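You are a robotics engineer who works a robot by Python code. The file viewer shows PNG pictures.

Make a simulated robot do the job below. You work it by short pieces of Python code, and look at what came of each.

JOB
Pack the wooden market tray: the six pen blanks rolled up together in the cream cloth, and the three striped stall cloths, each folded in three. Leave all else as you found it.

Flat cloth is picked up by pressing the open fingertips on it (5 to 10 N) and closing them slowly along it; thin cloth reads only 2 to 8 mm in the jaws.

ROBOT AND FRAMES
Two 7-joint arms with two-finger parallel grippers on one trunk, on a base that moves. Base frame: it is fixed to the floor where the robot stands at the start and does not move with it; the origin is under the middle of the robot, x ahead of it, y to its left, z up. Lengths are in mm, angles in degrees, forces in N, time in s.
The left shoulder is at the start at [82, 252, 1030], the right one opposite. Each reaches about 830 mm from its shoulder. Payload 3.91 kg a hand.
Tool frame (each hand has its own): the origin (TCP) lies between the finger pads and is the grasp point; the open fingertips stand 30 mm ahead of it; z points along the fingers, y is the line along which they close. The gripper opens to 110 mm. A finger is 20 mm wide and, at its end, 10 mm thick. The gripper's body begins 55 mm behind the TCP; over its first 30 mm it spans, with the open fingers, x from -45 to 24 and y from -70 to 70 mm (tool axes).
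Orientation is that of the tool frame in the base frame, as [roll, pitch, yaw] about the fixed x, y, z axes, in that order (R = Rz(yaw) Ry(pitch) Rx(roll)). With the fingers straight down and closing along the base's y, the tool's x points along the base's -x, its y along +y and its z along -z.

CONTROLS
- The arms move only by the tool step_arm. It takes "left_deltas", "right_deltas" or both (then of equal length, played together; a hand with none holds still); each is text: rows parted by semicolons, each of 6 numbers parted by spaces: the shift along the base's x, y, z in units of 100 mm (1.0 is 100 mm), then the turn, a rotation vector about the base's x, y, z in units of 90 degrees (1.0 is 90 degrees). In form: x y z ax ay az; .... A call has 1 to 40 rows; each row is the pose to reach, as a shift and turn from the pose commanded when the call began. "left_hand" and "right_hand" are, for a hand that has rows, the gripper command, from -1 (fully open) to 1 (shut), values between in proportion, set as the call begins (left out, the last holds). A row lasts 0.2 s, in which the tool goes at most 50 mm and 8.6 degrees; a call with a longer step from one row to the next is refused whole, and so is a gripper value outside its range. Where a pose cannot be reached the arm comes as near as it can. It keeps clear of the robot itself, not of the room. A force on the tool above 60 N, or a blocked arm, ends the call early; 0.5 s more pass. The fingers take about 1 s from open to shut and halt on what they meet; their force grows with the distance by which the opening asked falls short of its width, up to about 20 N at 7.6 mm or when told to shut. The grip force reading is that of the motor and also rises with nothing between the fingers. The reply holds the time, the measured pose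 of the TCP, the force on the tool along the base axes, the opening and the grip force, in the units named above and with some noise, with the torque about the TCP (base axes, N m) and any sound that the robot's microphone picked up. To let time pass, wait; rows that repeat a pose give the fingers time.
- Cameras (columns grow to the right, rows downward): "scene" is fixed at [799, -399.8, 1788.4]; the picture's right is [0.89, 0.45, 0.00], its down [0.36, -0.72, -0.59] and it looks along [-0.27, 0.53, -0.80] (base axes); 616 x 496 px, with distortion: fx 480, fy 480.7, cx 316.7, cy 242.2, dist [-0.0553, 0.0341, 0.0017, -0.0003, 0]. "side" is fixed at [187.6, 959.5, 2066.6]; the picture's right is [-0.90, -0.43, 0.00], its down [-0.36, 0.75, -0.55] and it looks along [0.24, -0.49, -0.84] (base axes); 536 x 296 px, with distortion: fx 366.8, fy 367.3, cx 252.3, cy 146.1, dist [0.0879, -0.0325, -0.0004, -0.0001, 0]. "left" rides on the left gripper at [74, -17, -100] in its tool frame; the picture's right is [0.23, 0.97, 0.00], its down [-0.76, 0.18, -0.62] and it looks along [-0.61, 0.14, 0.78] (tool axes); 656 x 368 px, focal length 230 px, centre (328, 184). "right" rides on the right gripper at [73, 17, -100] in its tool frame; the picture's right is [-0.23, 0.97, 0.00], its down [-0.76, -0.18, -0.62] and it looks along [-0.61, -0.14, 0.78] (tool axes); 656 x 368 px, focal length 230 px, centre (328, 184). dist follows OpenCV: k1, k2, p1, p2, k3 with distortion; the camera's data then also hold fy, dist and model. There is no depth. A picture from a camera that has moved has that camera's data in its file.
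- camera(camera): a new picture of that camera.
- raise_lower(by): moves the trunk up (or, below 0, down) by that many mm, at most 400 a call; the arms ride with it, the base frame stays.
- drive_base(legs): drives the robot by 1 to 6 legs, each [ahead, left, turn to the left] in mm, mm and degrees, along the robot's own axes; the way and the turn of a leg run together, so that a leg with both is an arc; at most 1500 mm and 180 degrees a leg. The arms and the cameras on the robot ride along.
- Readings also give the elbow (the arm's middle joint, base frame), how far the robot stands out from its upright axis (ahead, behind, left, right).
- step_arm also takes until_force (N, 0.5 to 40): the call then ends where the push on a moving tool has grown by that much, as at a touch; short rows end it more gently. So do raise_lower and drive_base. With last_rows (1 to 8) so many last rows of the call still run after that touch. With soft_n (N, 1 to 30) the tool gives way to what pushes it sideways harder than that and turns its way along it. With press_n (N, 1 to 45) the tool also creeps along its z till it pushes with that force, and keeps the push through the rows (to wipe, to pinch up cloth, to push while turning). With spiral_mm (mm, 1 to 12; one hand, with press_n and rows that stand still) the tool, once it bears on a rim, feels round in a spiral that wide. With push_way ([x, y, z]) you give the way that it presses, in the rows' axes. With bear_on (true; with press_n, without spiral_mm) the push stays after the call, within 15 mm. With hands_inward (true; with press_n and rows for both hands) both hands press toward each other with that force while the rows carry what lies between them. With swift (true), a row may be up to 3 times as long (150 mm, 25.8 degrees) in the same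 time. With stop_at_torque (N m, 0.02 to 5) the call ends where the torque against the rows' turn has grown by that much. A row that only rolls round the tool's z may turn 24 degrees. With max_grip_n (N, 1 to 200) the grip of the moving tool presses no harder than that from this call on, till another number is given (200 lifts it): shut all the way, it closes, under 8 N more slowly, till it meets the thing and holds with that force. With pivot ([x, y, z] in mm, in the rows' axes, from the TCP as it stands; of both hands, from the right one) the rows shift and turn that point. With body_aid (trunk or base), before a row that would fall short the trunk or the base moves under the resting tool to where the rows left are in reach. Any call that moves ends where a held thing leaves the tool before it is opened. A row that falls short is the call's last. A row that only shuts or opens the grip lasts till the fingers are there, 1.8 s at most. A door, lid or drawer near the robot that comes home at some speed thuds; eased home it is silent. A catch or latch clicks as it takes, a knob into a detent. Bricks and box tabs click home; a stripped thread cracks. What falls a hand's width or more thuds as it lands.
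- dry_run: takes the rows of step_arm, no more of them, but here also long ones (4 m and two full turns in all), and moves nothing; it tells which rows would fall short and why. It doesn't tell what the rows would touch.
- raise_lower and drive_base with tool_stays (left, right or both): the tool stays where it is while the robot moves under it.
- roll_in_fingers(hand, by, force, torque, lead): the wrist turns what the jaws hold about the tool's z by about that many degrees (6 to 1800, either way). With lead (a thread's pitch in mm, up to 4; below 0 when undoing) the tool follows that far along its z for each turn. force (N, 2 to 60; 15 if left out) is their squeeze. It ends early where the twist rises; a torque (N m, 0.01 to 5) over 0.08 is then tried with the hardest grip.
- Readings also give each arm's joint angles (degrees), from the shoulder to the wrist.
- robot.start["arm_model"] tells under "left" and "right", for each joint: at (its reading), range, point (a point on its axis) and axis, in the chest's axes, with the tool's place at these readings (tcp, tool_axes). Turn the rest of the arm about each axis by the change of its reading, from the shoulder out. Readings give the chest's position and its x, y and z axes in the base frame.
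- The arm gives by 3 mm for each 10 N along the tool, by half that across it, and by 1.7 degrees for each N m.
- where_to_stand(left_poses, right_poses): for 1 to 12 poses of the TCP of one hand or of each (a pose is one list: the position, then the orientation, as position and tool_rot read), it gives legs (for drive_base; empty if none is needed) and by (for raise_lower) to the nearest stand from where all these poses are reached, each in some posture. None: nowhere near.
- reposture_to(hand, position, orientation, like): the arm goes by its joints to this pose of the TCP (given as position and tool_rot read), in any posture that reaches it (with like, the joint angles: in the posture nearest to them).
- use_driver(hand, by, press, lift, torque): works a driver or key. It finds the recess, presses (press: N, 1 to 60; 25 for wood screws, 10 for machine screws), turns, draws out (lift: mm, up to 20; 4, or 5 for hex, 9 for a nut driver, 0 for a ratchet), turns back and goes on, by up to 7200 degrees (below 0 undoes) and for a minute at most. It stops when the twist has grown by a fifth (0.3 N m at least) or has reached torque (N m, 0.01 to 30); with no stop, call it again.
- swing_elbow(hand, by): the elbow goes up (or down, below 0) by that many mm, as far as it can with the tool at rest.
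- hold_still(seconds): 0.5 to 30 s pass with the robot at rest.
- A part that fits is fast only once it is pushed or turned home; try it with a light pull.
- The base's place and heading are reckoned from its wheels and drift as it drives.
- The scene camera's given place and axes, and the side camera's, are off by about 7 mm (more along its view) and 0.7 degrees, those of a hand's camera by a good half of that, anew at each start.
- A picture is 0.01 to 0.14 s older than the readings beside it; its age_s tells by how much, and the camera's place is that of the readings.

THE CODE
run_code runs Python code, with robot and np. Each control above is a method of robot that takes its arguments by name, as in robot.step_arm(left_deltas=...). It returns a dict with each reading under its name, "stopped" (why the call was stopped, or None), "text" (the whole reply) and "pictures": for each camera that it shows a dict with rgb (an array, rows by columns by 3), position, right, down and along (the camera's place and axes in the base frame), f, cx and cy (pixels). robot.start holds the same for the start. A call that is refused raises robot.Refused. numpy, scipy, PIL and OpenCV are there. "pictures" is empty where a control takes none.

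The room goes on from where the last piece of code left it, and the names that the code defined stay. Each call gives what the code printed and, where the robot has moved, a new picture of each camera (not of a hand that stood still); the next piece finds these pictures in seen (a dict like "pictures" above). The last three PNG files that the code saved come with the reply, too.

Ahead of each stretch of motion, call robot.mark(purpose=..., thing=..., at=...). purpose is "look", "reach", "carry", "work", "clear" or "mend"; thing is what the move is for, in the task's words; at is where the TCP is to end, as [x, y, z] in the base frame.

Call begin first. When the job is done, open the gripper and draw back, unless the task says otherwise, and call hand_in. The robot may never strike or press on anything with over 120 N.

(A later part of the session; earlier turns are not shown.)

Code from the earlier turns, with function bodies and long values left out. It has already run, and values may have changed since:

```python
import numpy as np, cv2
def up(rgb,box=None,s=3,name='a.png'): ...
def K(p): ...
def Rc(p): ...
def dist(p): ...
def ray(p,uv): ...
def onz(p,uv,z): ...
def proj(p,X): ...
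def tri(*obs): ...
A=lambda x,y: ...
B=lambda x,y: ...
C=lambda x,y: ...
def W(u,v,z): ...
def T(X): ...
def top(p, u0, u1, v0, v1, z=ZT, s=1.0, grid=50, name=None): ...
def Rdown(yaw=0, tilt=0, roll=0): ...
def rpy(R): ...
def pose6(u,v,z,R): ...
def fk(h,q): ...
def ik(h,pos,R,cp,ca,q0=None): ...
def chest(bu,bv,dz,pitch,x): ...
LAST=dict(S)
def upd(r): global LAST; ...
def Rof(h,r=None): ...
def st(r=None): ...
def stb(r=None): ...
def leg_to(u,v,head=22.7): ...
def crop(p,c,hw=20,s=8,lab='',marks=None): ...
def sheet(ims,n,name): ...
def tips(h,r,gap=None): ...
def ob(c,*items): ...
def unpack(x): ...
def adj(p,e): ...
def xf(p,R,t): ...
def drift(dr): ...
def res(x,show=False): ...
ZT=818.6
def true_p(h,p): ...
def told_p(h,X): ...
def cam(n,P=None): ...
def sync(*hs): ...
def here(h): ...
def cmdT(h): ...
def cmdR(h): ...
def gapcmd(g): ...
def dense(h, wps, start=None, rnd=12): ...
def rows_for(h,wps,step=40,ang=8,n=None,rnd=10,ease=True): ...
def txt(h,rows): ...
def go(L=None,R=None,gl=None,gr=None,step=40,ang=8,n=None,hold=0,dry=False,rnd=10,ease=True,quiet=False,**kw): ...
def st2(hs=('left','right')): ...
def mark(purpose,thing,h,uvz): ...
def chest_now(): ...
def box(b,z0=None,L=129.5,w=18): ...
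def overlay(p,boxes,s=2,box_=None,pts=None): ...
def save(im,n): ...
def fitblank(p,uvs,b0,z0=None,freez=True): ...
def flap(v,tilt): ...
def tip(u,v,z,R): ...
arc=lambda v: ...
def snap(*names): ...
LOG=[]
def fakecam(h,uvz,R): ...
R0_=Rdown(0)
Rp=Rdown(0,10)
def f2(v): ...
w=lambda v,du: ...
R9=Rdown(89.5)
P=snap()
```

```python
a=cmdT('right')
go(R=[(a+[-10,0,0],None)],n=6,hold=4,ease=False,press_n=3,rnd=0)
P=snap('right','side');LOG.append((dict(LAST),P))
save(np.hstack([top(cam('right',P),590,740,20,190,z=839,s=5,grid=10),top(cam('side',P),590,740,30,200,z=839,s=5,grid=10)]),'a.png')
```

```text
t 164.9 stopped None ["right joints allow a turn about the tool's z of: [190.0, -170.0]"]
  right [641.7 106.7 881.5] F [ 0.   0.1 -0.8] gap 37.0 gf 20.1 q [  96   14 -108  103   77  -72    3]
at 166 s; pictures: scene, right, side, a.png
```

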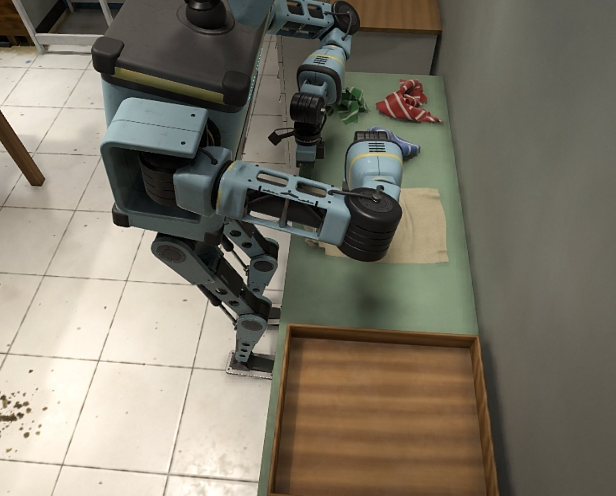

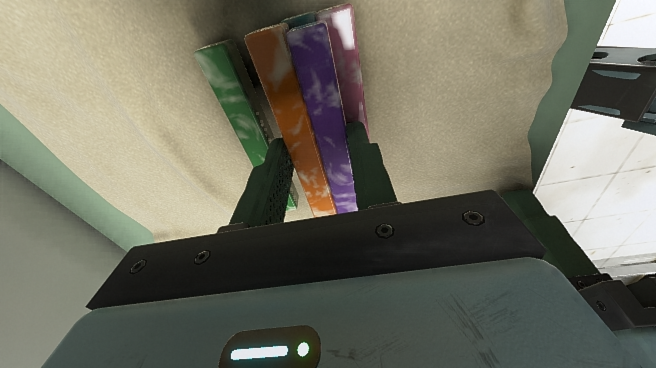

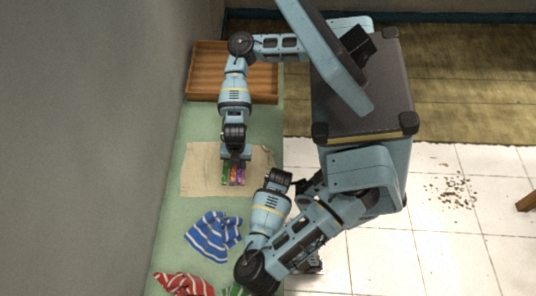

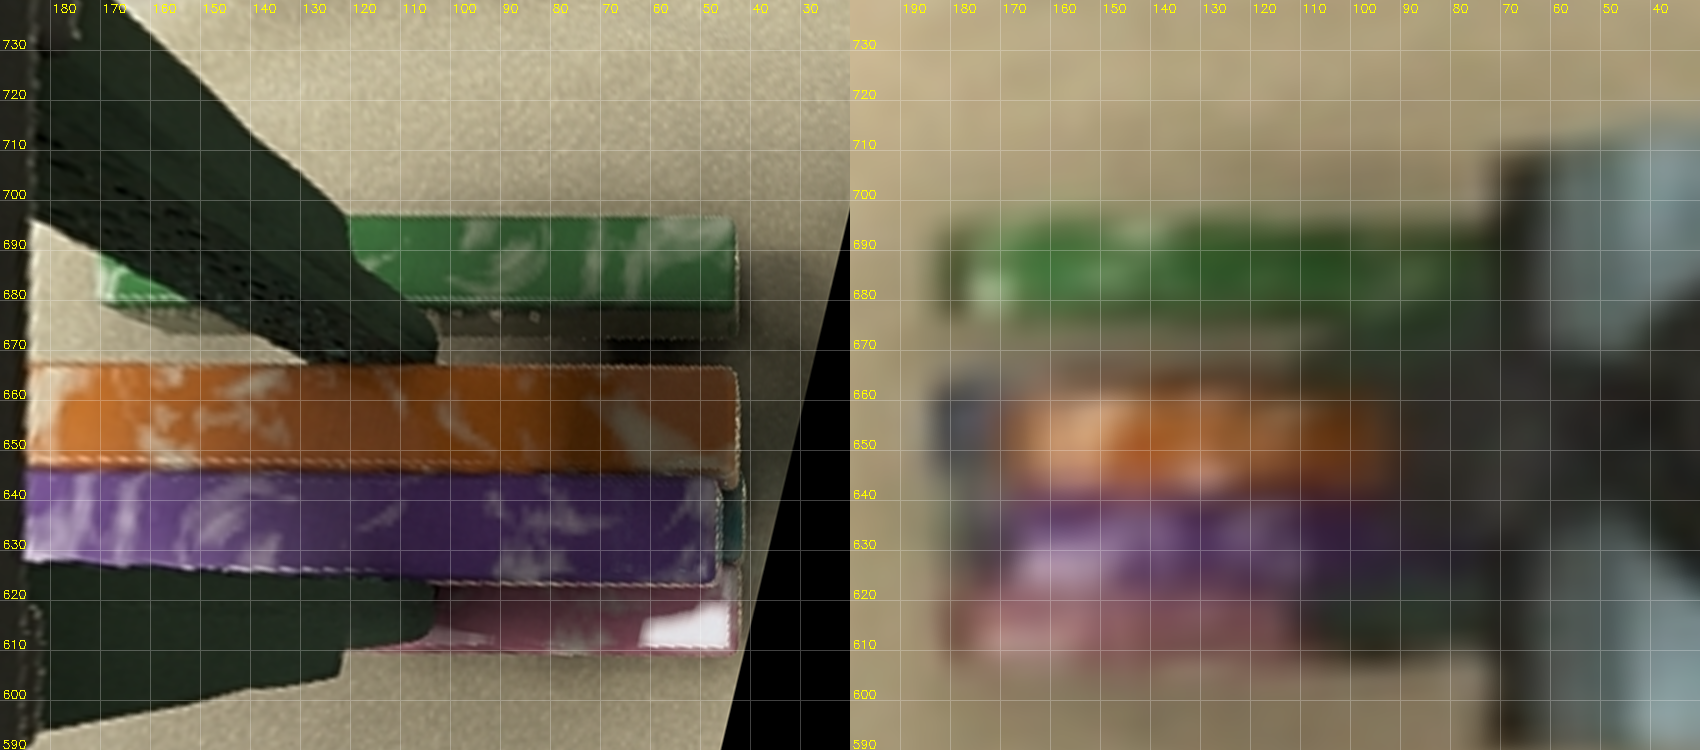

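```python
mark('mend','pen blanks','right',(651,107,858))
go(R=[tip(638,107,852.3,R9)],n=2,quiet=True)
go(R=[],gr=102,n=3,quiet=True)
go(R=[tip(651.5,107,851,R9),tip(651.5,107,829,R9)],step=15,rnd=3,quiet=True)
go(R=[],gr=60,n=4,max_grip_n=8)
```

```text
t 176.3 stopped None ["right joints allow a turn about the tool's z of: [200.0, -170.0]"]
  right [651.9 106.8 859.6] F [0.  0.1 0.2] gap 75.4 gf 6.7 q [  94   13 -109   99   75  -71    1]
at 177 s; pictures: scene, right, side
```

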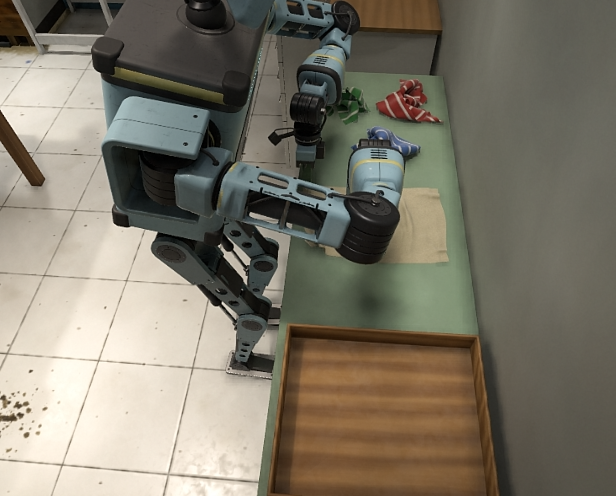

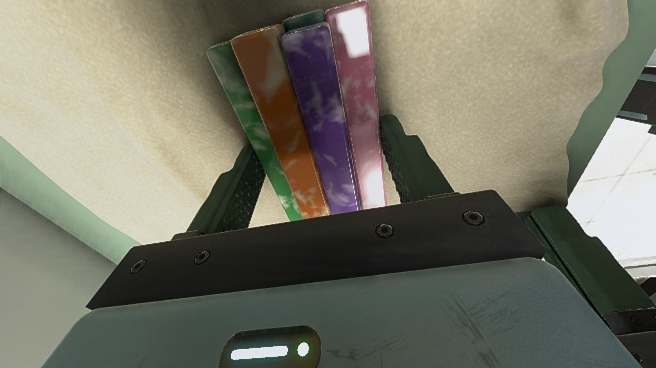

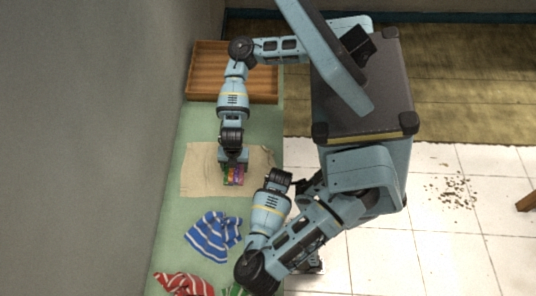

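```python
P=snap();LOG.append((dict(LAST),P))
save(np.hstack([top(cam(n,P),470,580,-40,70,z=824,s=4.5,grid=10) for n in('left','scene','side')]),'a.png')
up(P['left']['rgb'],(30,50,150,160),9,'b.png')
save(np.hstack([top(cam('right',P),590,740,20,190,z=839,s=5,grid=10),top(cam('right',P),590,740,20,190,z=858,s=5,grid=10)]),'c.png')
```

```text
at 180 s; pictures: a.png, b.png, c.png
```

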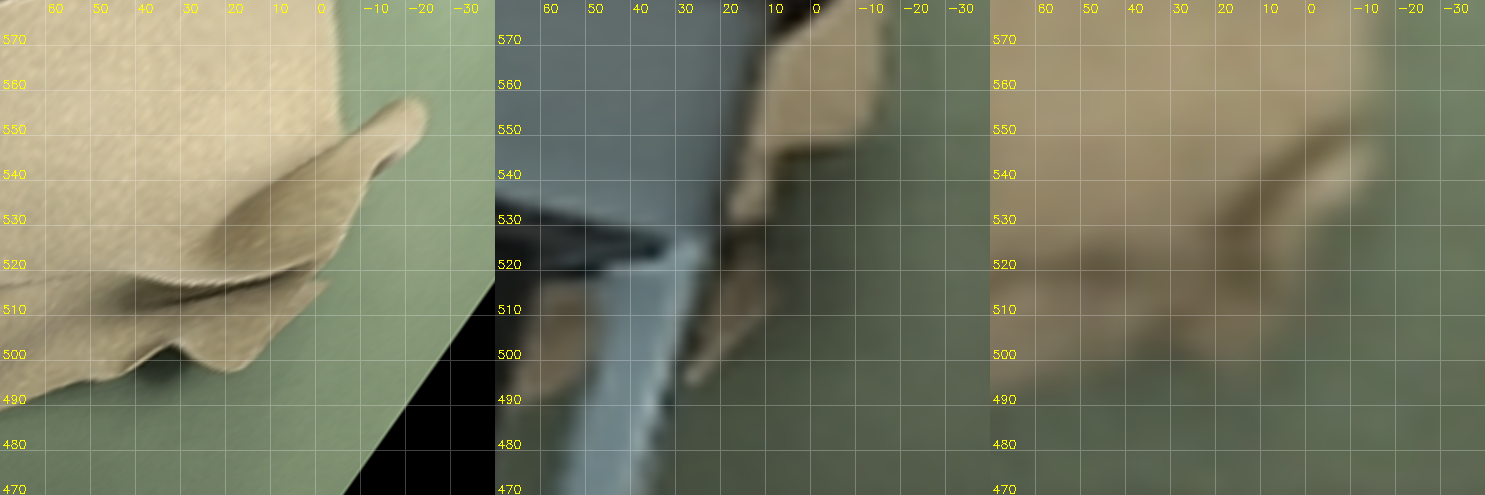

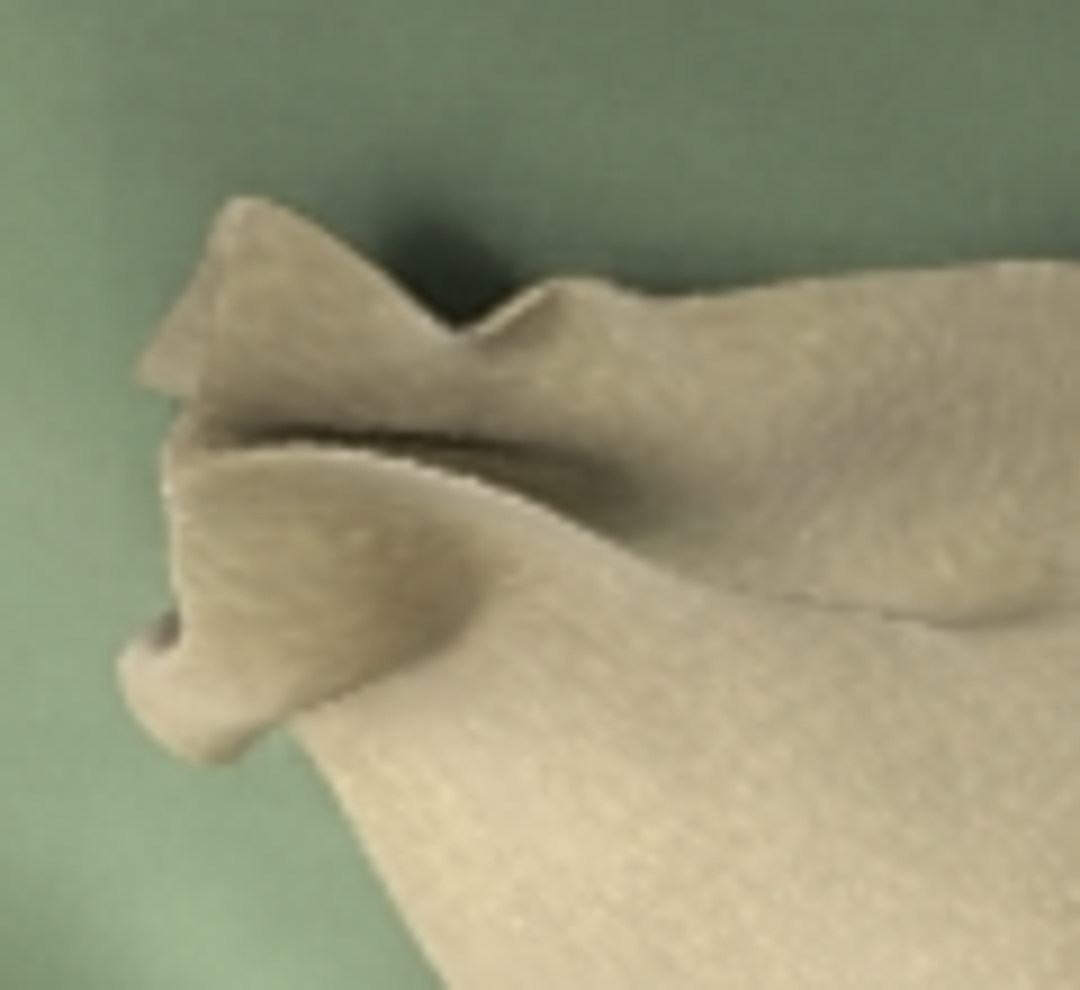

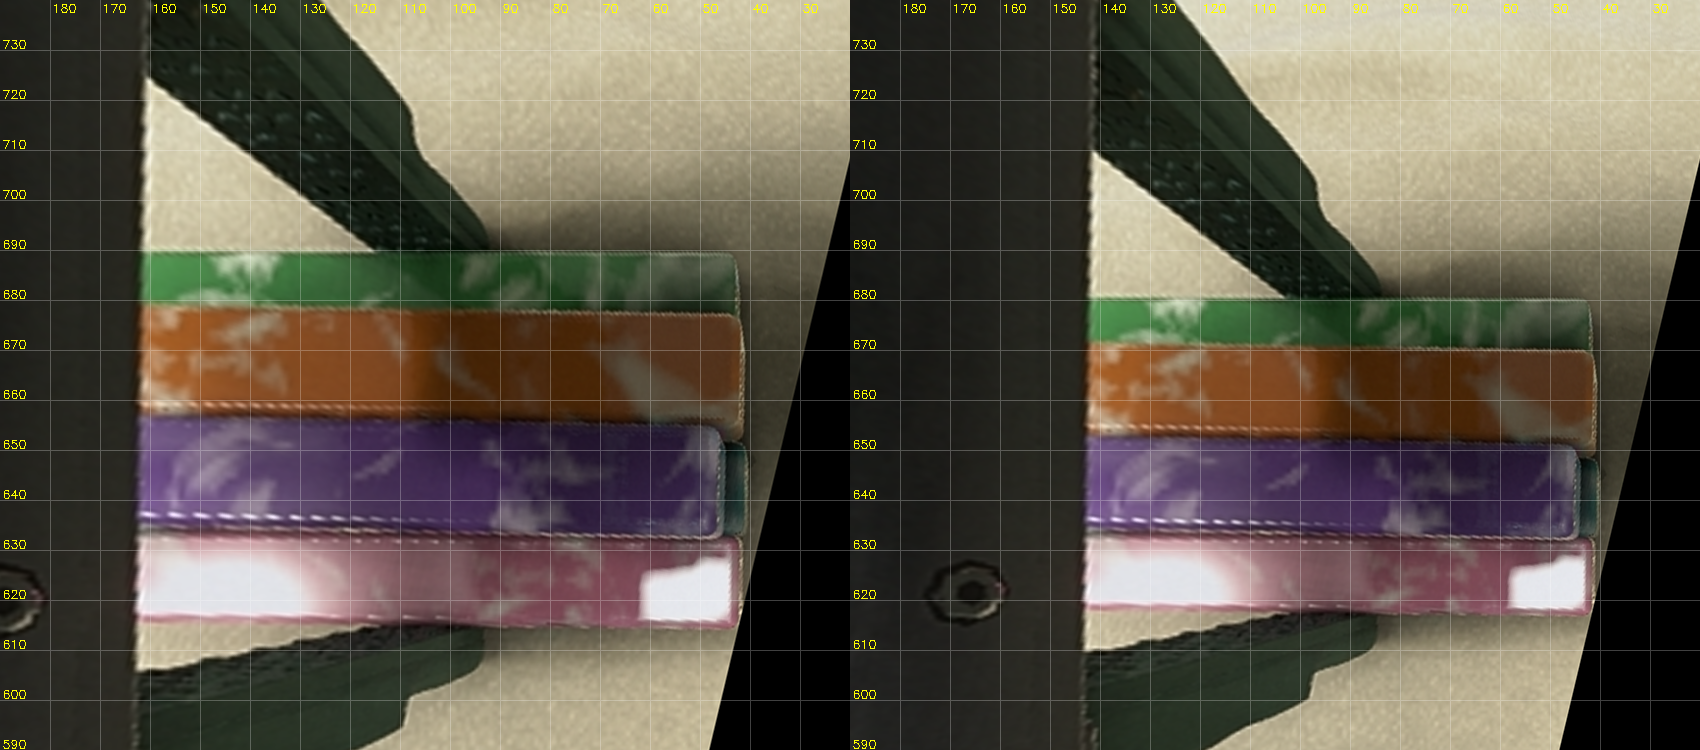

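```python
mark('reach','cream cloth','right',(503,27,852))
go(R=[tip(651.5,107,830,R9)],gr=92,n=2,quiet=True)
go(R=[tip(651.5,107,880,R9),tip(560,50,890,Rdown(40)),tip(504,27,865,R0_)],L=[tip(486,215,830,R0_)],step=45,quiet=True)
go(R=[tip(503,27,850,R0_),tip(503,27,827,R0_)],gr=30,step=12,quiet=True)
r=go(R=[],n=3,press_n=6);LOG.append((dict(LAST),r['pictures']))
go(R=[],n=6,gr=0,press_n=6,max_grip_n=20)
mark('work','cream cloth','right',(570,16,935))
arc=lambda v:[tip(510,v,848,Rdown(0,-3)),tip(532,v,882,Rdown(0,-10)),tip(570,v,908,Rdown(0,-20))]
go(L=[tip(502,215,848,Rdown(0,-3))]+arc(214)[1:],R=[tip(510,23,848,Rdown(0,-3))]+arc(17)[1:],step=25)
```

```text
t 187.2 stopped None ["right joints allow a turn about the tool's z of: [100.0, -310.0]"]
  right [503.2  27.7 852.2] F [0.1 0.8 2.5] gap 38.9 gf 1.1 q [  82   28 -110  131   54  -82  109]
t 189.7 stopped None ["right joints allow a turn about the tool's z of: [100.0, -310.0]"]
  right [503.3  29.  852.2] F [-0.2  3.9  4.8] gap 1.9 gf 19.9 q [  82   28 -109  131   54  -82  109]
t 191.4 stopped None ["left joints allow a turn about the tool's z of: [250.0, -90.0]", "right joints allow a turn about the tool's z of: [90.0, -250.0]"]
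  left [580.1 210.1 934.9] F [  0.6 -10.8  -0.4] gap 1.3 gf 20.1 q [ 90  32 -93 115  93 -86  84]
  right [580.   18.5 934.6] F [ 0.1 11.6 -0.1] gap 1.9 gf 20.2 q [ 91  32 -95 116  93 -86  83]
at 191 s; pictures: scene, right, left, side
```

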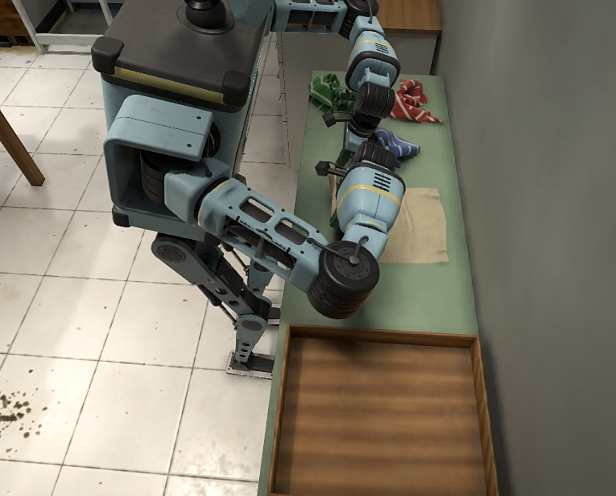

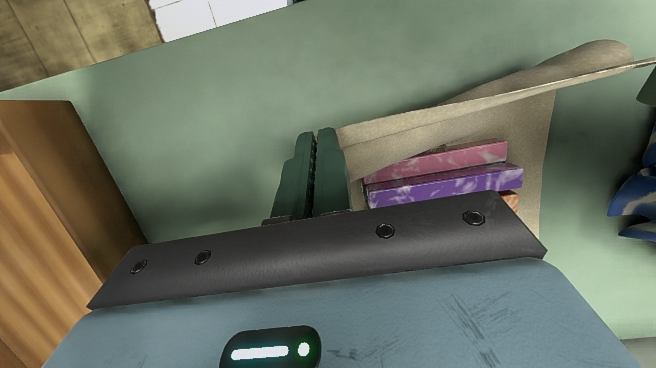

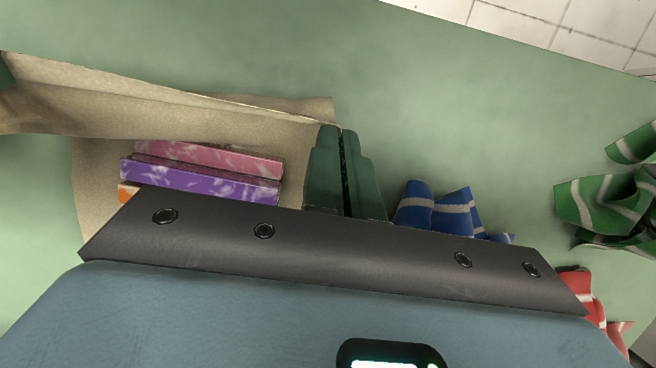

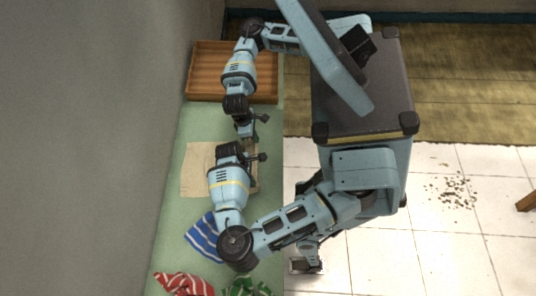

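```python
P=dict(seen);LOG.append((dict(LAST),P))
a0=np.hstack([top(cam('left',P),590,700,0,220,z=858,s=3.5,grid=10),top(cam('right',P),590,700,0,220,z=858,s=3.5,grid=10)])
mark('work','cream cloth','right',(692,19,878))
arc=lambda v:[tip(600,v,912,Rdown(0,-27)),tip(635,v,900,Rdown(0,-35)),tip(660,v,878,Rdown(0,-40)),tip(672,v,860,Rdown(0,-42))]
go(L=arc(201),R=arc(19),step=22,ang=6)
P=snap();LOG.append((dict(LAST),P))
a1=np.hstack([top(cam('left',P),590,730,0,220,z=845,s=3.5,grid=10),top(cam('right',P),590,730,0,220,z=845,s=3.5,grid=10)])
save(np.vstack([a0,a1]),'a.png')
```

```text
t 193.5 stopped None ["left joints allow a turn about the tool's z of: [220.0, -140.0]", "right joints allow a turn about the tool's z of: [130.0, -220.0]"]
  left [691.2 201.  880.9] F [ 0.6 -0.5 -0.1] gap 1.1 gf 20.0 q [  85   13  -92   62  108 -102   50]
  right [690.9  16.8 880.2] F [0.5 1.5 0.1] gap 1.9 gf 20.4 q [  85   15  -94   63  108 -101   49]
at 194 s; pictures: scene, right, left, side, a.png
```

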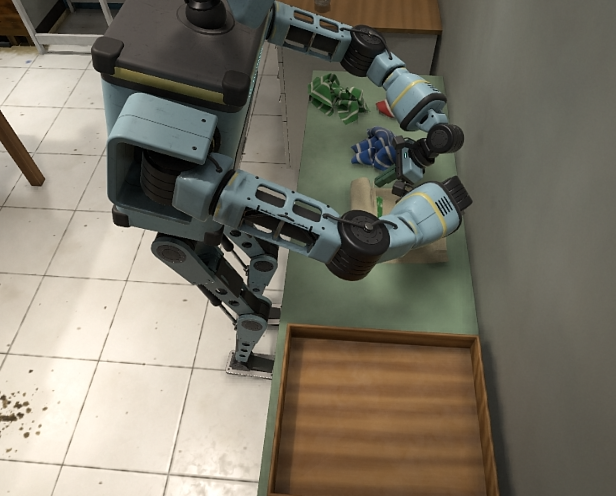

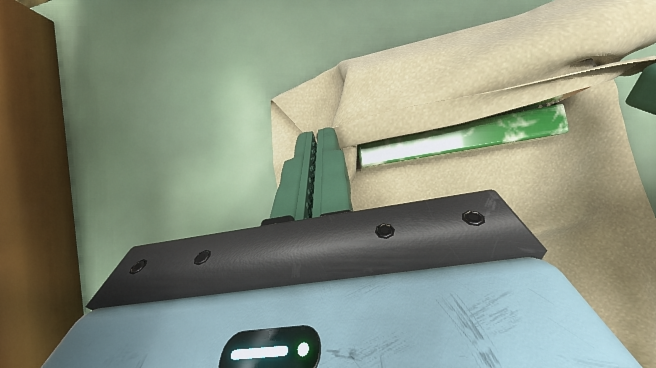

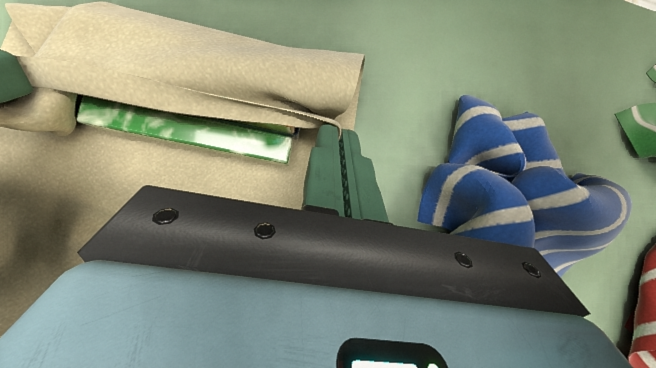

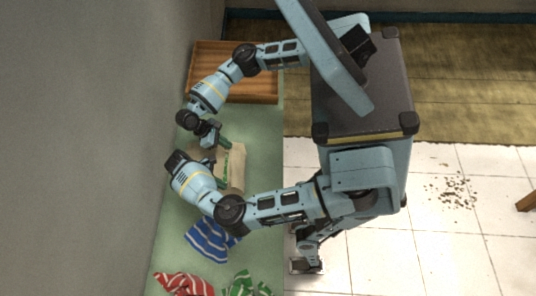

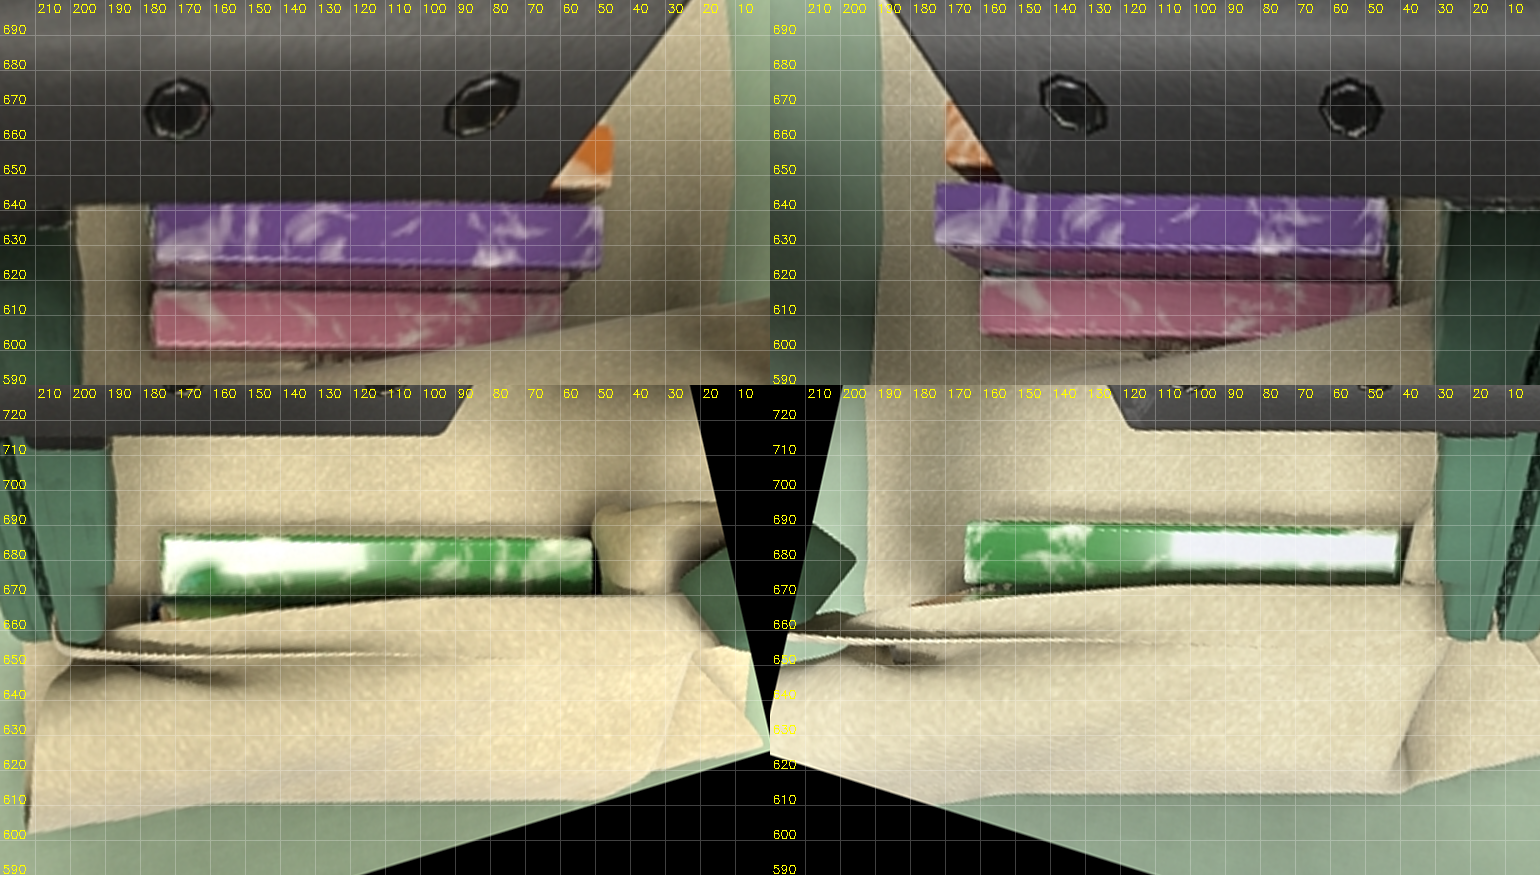

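```python
save(np.hstack([top(cam('scene',LOG[-3][1]),780,910,-50,270,z=ZT+1,s=2.5,grid=10),top(cam('side',LOG[-3][1]),780,910,-50,270,z=ZT+1,s=2.5,grid=10)]),'b.png')
go(L=[tip(683,200,849,Rdown(0,-42))],R=[tip(683,19,849,Rdown(0,-42))],step=6)
mark('clear','cream cloth','right',(750,8,900))
go(L=[tip(683,200,849,Rdown(0,-42)),tip(684,205,849,Rdown(0,-42))],R=[tip(683,19,849,Rdown(0,-42)),tip(684,11,849,Rdown(0,-42))],gl=18,gr=18,n=3,quiet=True)
go(L=[tip(705,207,858,Rdown(0,-32)),tip(745,205,880,Rdown(0,-10))],R=[tip(705,8,858,Rdown(0,-32)),tip(745,6,880,Rdown(0,-10))])
```

```text
t 194.9 stopped None ["left joints allow a turn about the tool's z of: [220.0, -130.0]", "right joints allow a turn about the tool's z of: [130.0, -210.0]"]
  left [702.7 199.9 868.8] F [ 0.4 -0.1 -0.1] gap 1.1 gf 19.8 q [  84   10  -92   55  106 -102   46]
  right [702.1  17.5 869.4] F [0.3 1.1 0.3] gap 1.9 gf 19.9 q [  85   12  -95   57  107 -102   46]
t 198.1 stopped None ["left joints allow a turn about the tool's z of: [230.0, -110.0]", "right joints allow a turn about the tool's z of: [110.0, -230.0]"]
  left [750.  204.3 907.2] F [0.2 0.1 0.1] gap 18.1 gf 0.0 q [ 93  21 -94  81  88 -84  61]
  right [749.3   4.5 907.6] F [0.1 0.3 0.1] gap 17.8 gf 0.1 q [ 93  24 -96  83  89 -83  60]
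at 198 s; pictures: scene, right, left, side, b.png
```

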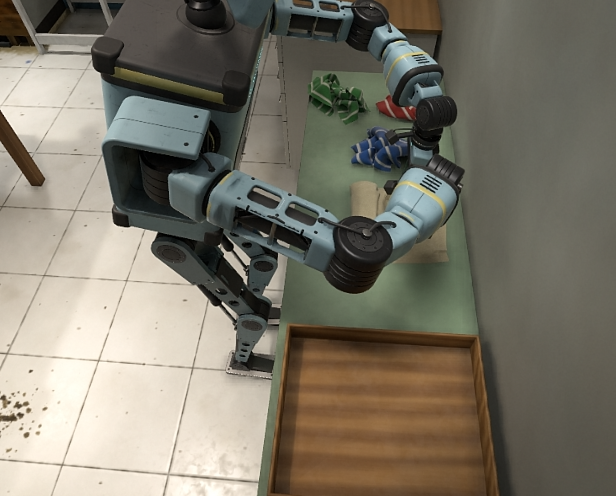

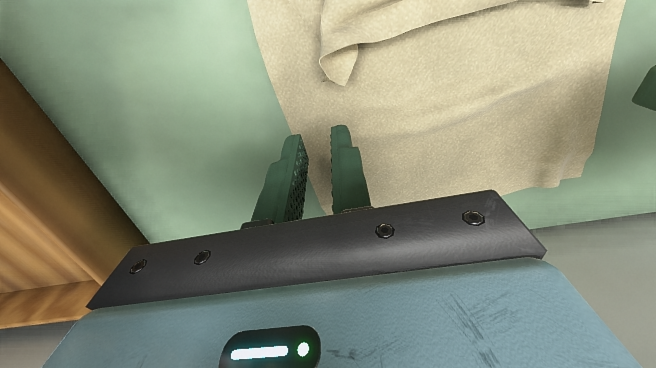

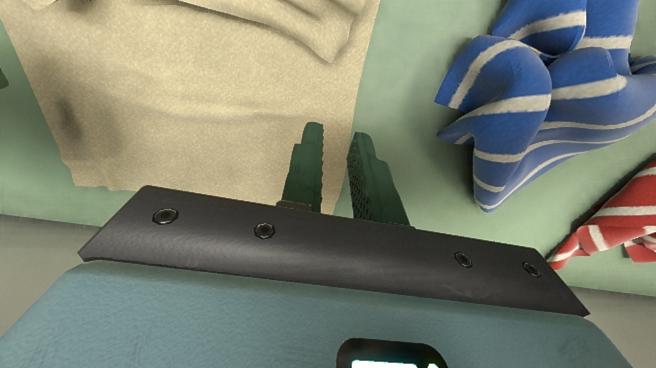

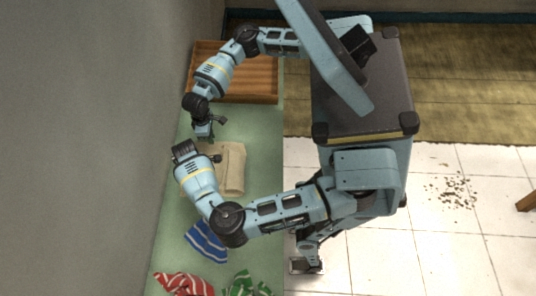

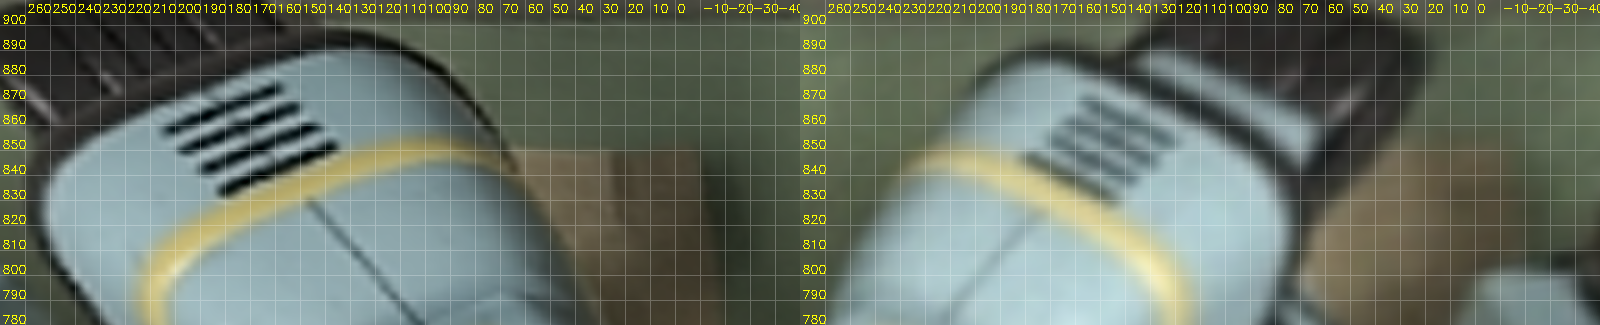

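```python
P=snap();LOG.append((dict(LAST),P))
save(np.hstack([top(cam('left',P),660,880,-50,270,z=ZT+2,s=2.5,grid=20),top(cam('right',P),660,880,-50,270,z=ZT+2,s=2.5,grid=20)]),'a.png')
save(np.hstack([top(cam('side',P),560,880,-50,270,z=835,s=2.5,grid=20),top(cam('scene',P),560,880,-50,270,z=ZT+2,s=2.5,grid=20)]),'b.png')
```

```text
at 198 s; pictures: a.png, b.png
```

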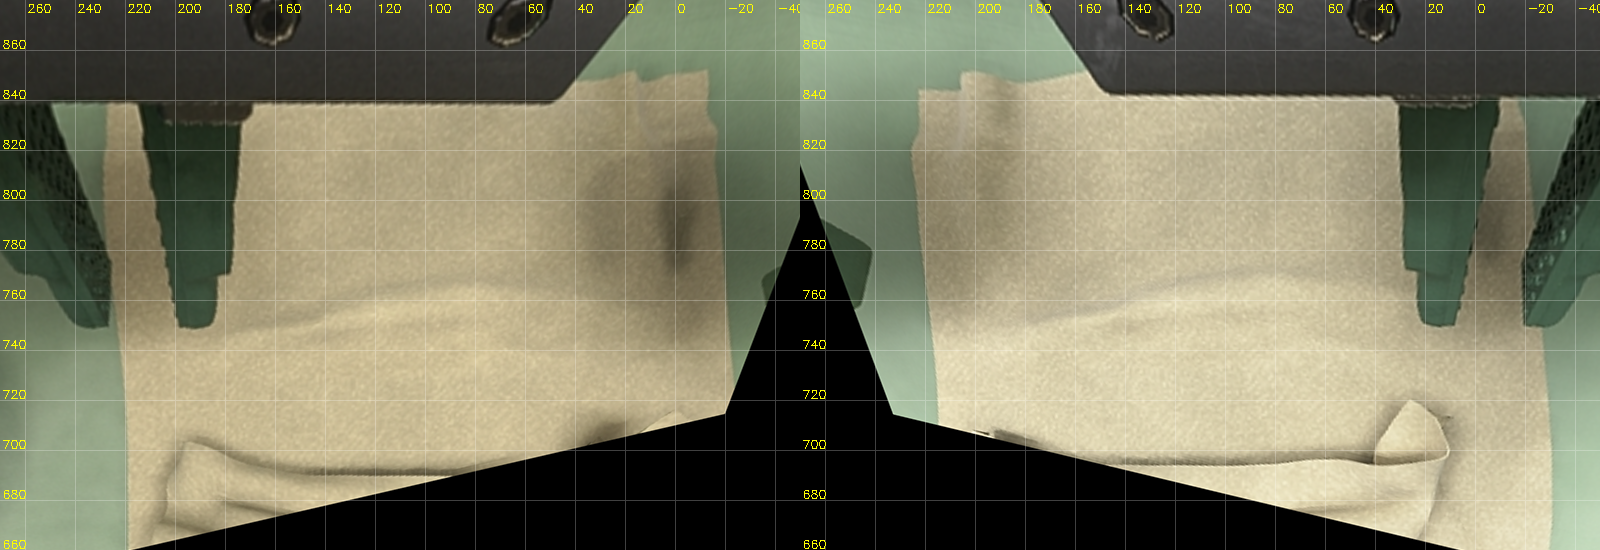

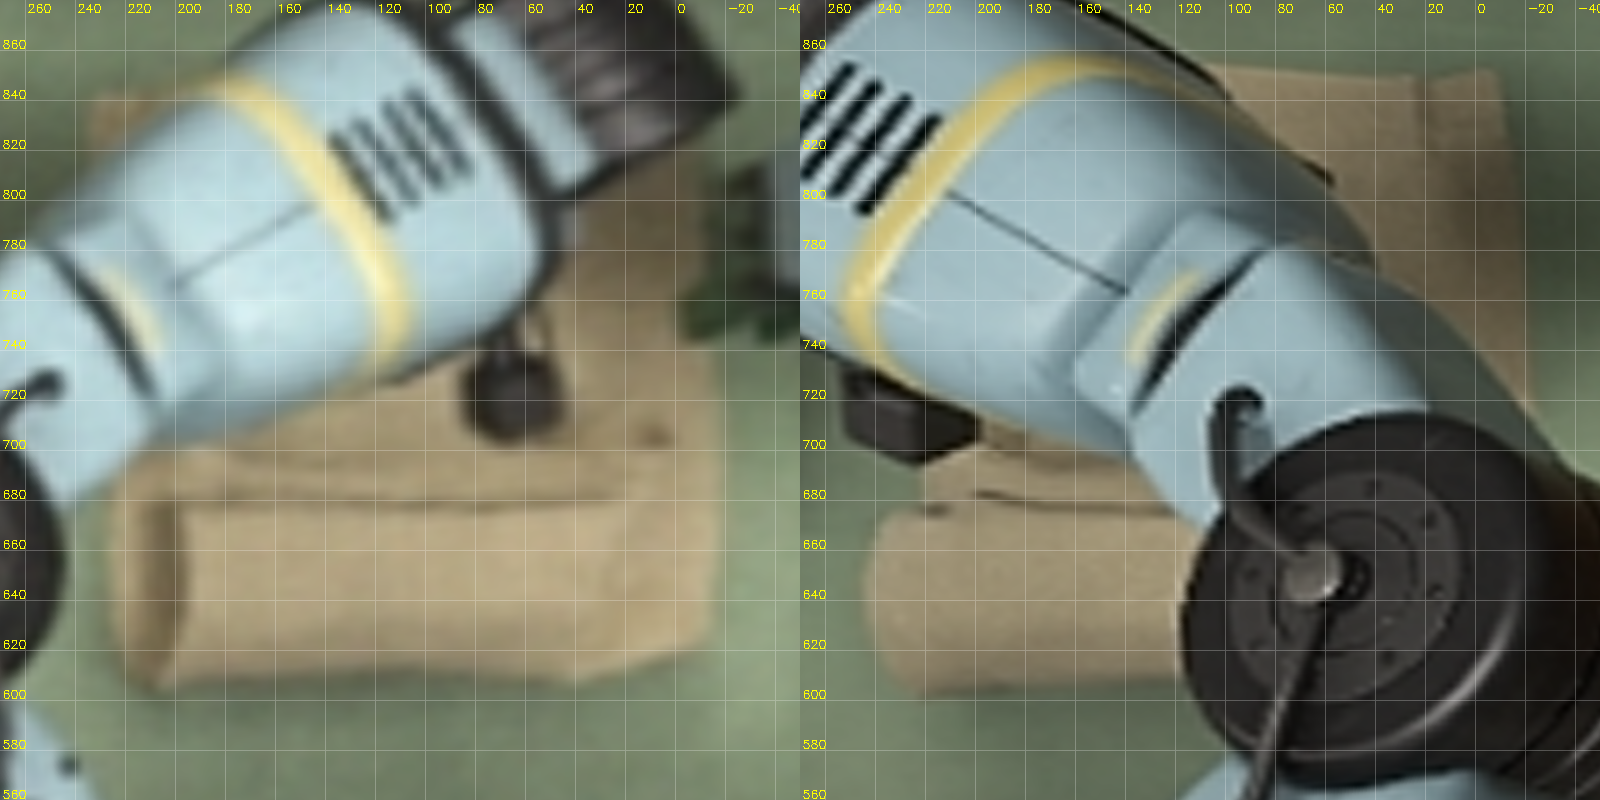

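```python
mark('reach','cream cloth','right',(839,12,852))
go(L=[tip(825,199,865,Rp),tip(840,198,850,Rp),tip(840,198,828,Rp)],R=[tip(830,10,865,Rp),tip(845,12,852,Rp),tip(845,12,830,Rp)],gl=28,gr=28,step=35,quiet=True)
r=go(L=[],R=[],n=3,press_n=6);LOG.append((dict(LAST),r['pictures']))
a=cmdT('left');b=cmdT('right')
go(L=[(a+[0,-10,0],None)],R=[(b+[0,10,0],None)],n=3,hold=3,ease=False,gl=0,gr=0,press_n=6,max_grip_n=20)
if min(LAST['left_finger_gap'],LAST['right_finger_gap'])>0.7:
    mark('work','cream cloth','right',(598,22,890))
    w=lambda v,du:[tip(825+du,v,862,Rp),tip(788+du,v,905,Rdown(0,13)),tip(742+du,v,931,Rdown(0,18)),tip(690+du,v,936,Rdown(0,24)),tip(648+du,v,920,Rdown(0,30)),tip(622+du,v,890,Rdown(0,35)),tip(614+du,v,868,Rdown(0,38))]
    go(L=w(188,0),R=w(22,0),step=30)
```

```text
t 200.9 stopped None ["left joints allow a turn about the tool's z of: [230.0, -120.0]", "right joints allow a turn about the tool's z of: [120.0, -230.0]"]
  left [835.7 197.7 852.1] F [-0.6  1.1  9.4] gap 28.1 gf 0.1 q [ 90  15 -99  68  72 -67  59]
  right [840.1  10.1 854. ] F [-0.3 -0.9  7.1] gap 27.9 gf 0.5 q [  90   17 -100   69   72  -66   58]
t 202.3 stopped None ["left joints allow a turn about the tool's z of: [230.0, -120.0]", "right joints allow a turn about the tool's z of: [120.0, -230.0]"]
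  left [835.3 187.8 852.1] F [0.2 1.1 5.7] gap 7.1 gf 17.2 q [ 90  14 -99  68  71 -68  60]
  right [840.4  19.7 854.1] F [-0.5 -0.8  5.6] gap 2.3 gf 7.4 q [  90   16 -100   69   72  -66   59]
t 205.2 stopped None ["left joints allow a turn about the tool's z of: [330.0, -130.0]", "right joints allow a turn about the tool's z of: [140.0, -330.0]"]
  left [595.4 188.5 888.8] F [-0.   0.2  0.5] gap 7.1 gf 17.1 q [  88   21 -117  132   23  -98  120]
  right [595.9  22.1 889.5] F [0.1 0.5 0.1] gap 2.1 gf 6.9 q [  87   25 -118  134   19  -96  119]
at 205 s; pictures: scene, right, left, side
```

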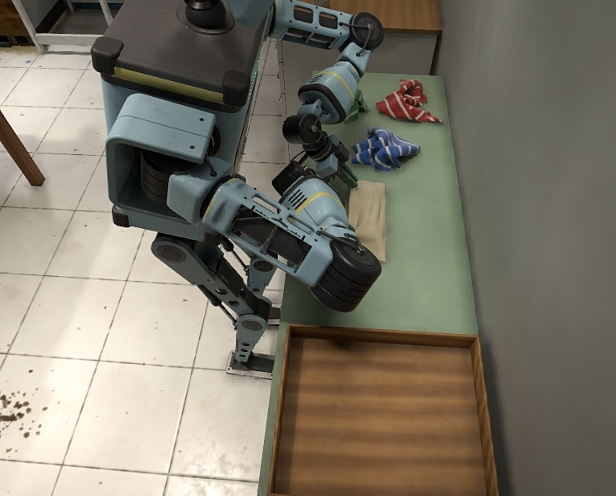

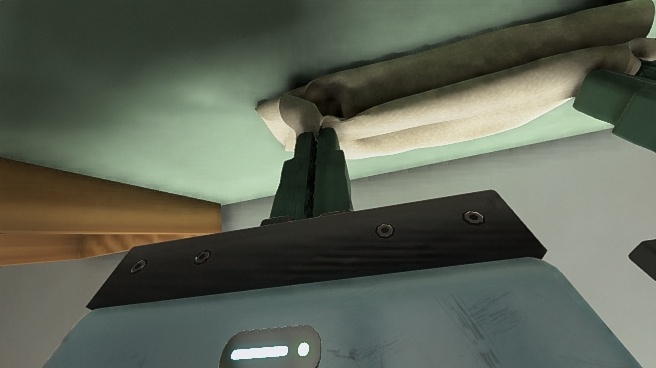

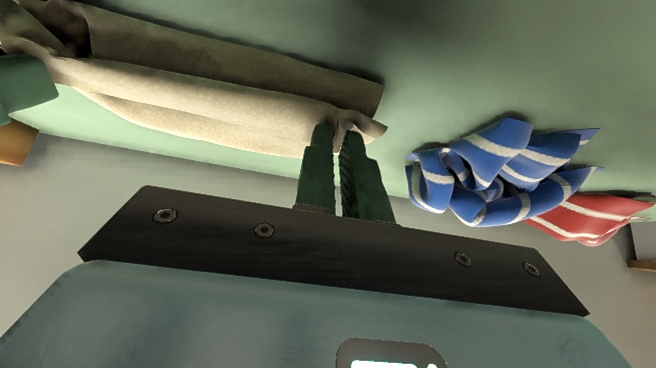

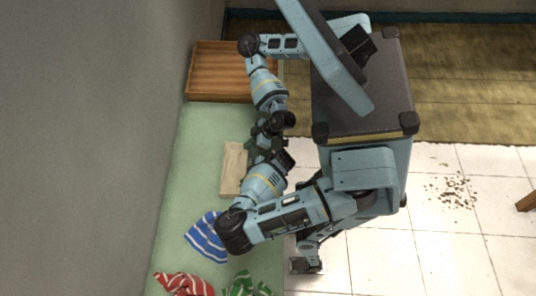

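```python
P=snap();LOG.append((dict(LAST),P))
save(np.hstack([top(cam('side',P),560,760,-50,270,z=845,s=2.5,grid=20),top(cam('scene',P),560,760,-50,270,z=845,s=2.5,grid=20)]),'b.png')
save(np.hstack([top(cam(h,P),560,700,-50,270,z=826,s=2.5,grid=20) for h in('left','right')]),'a.png')
up(P['scene']['rgb'],(325,170,405,275),9,'c.png')
```

```text
at 205 s; pictures: b.png, a.png, c.png
```

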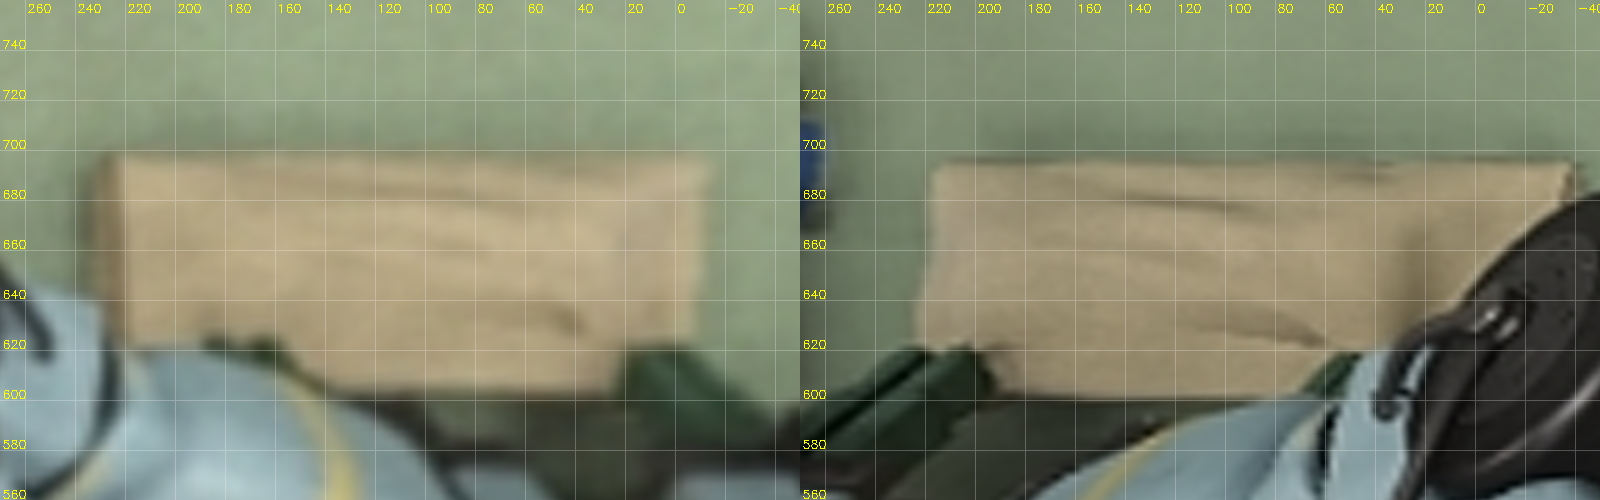

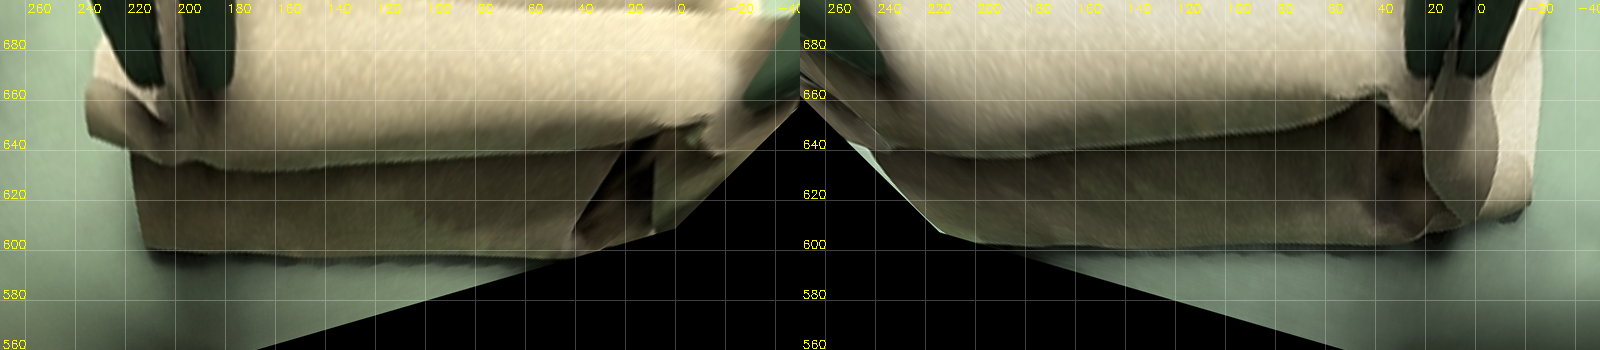

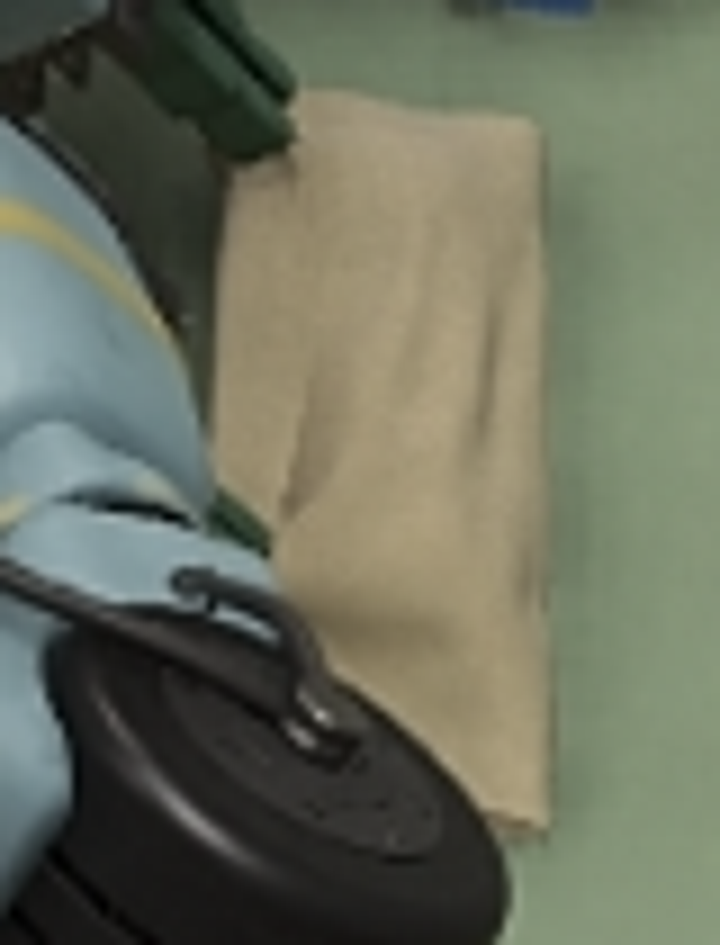

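```python
mark('work','cream cloth','right',(578,22,862))
w=lambda v:[tip(602,v,855,Rdown(0,38)),tip(596,v,838,Rdown(0,38))]
r=go(L=w(188),R=w(22),step=8,dry=True)
if 'every row' in r['text']:
    r=go(L=w(188),R=w(22),step=8,rnd=3);LOG.append((dict(LAST),r['pictures']))
    mark('clear','cream cloth','right',(560,0,900))
    go(L=[tip(596,188,838,Rdown(0,38)),tip(595,196,838,Rdown(0,38))],R=[tip(596,22,838,Rdown(0,38)),tip(595,14,838,Rdown(0,38))],gl=24,gr=20,n=3,quiet=True)
    go(L=[tip(575,200,845,Rdown(0,30)),tip(555,225,880,Rdown(0,10))],R=[tip(575,10,845,Rdown(0,30)),tip(555,-10,880,Rdown(0,10))],step=25)
```

```text
dry 6 every row is in reach
t 207.0 stopped None ["left joints allow a turn about the tool's z of: [330.0, -130.0]", "right joints allow a turn about the tool's z of: [130.0, -320.0]"]
  left [577.9 187.8 859. ] F [0.2 0.2 0.5] gap 7.1 gf 17.5 q [  84   19 -120  130   18  -98  122]
  right [577.1  22.7 859.1] F [0.1 0.5 0.1] gap 2.1 gf 6.8 q [  82   24 -121  132   14  -97  120]
t 209.6 stopped None ["left joints allow a turn about the tool's z of: [310.0, -90.0]", "right joints allow a turn about the tool's z of: [90.0, -310.0]"]
  left [550.  224.9 906.8] F [0.2 0.  0.1] gap 24.1 gf 0.0 q [  92   32 -107  137   55  -85  109]
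  right [549.4 -10.3 907.2] F [0.  0.1 0. ] gap 19.9 gf 0.0 q [  92   36 -110  138   53  -84  108]
at 210 s; pictures: scene, right, left, side
```

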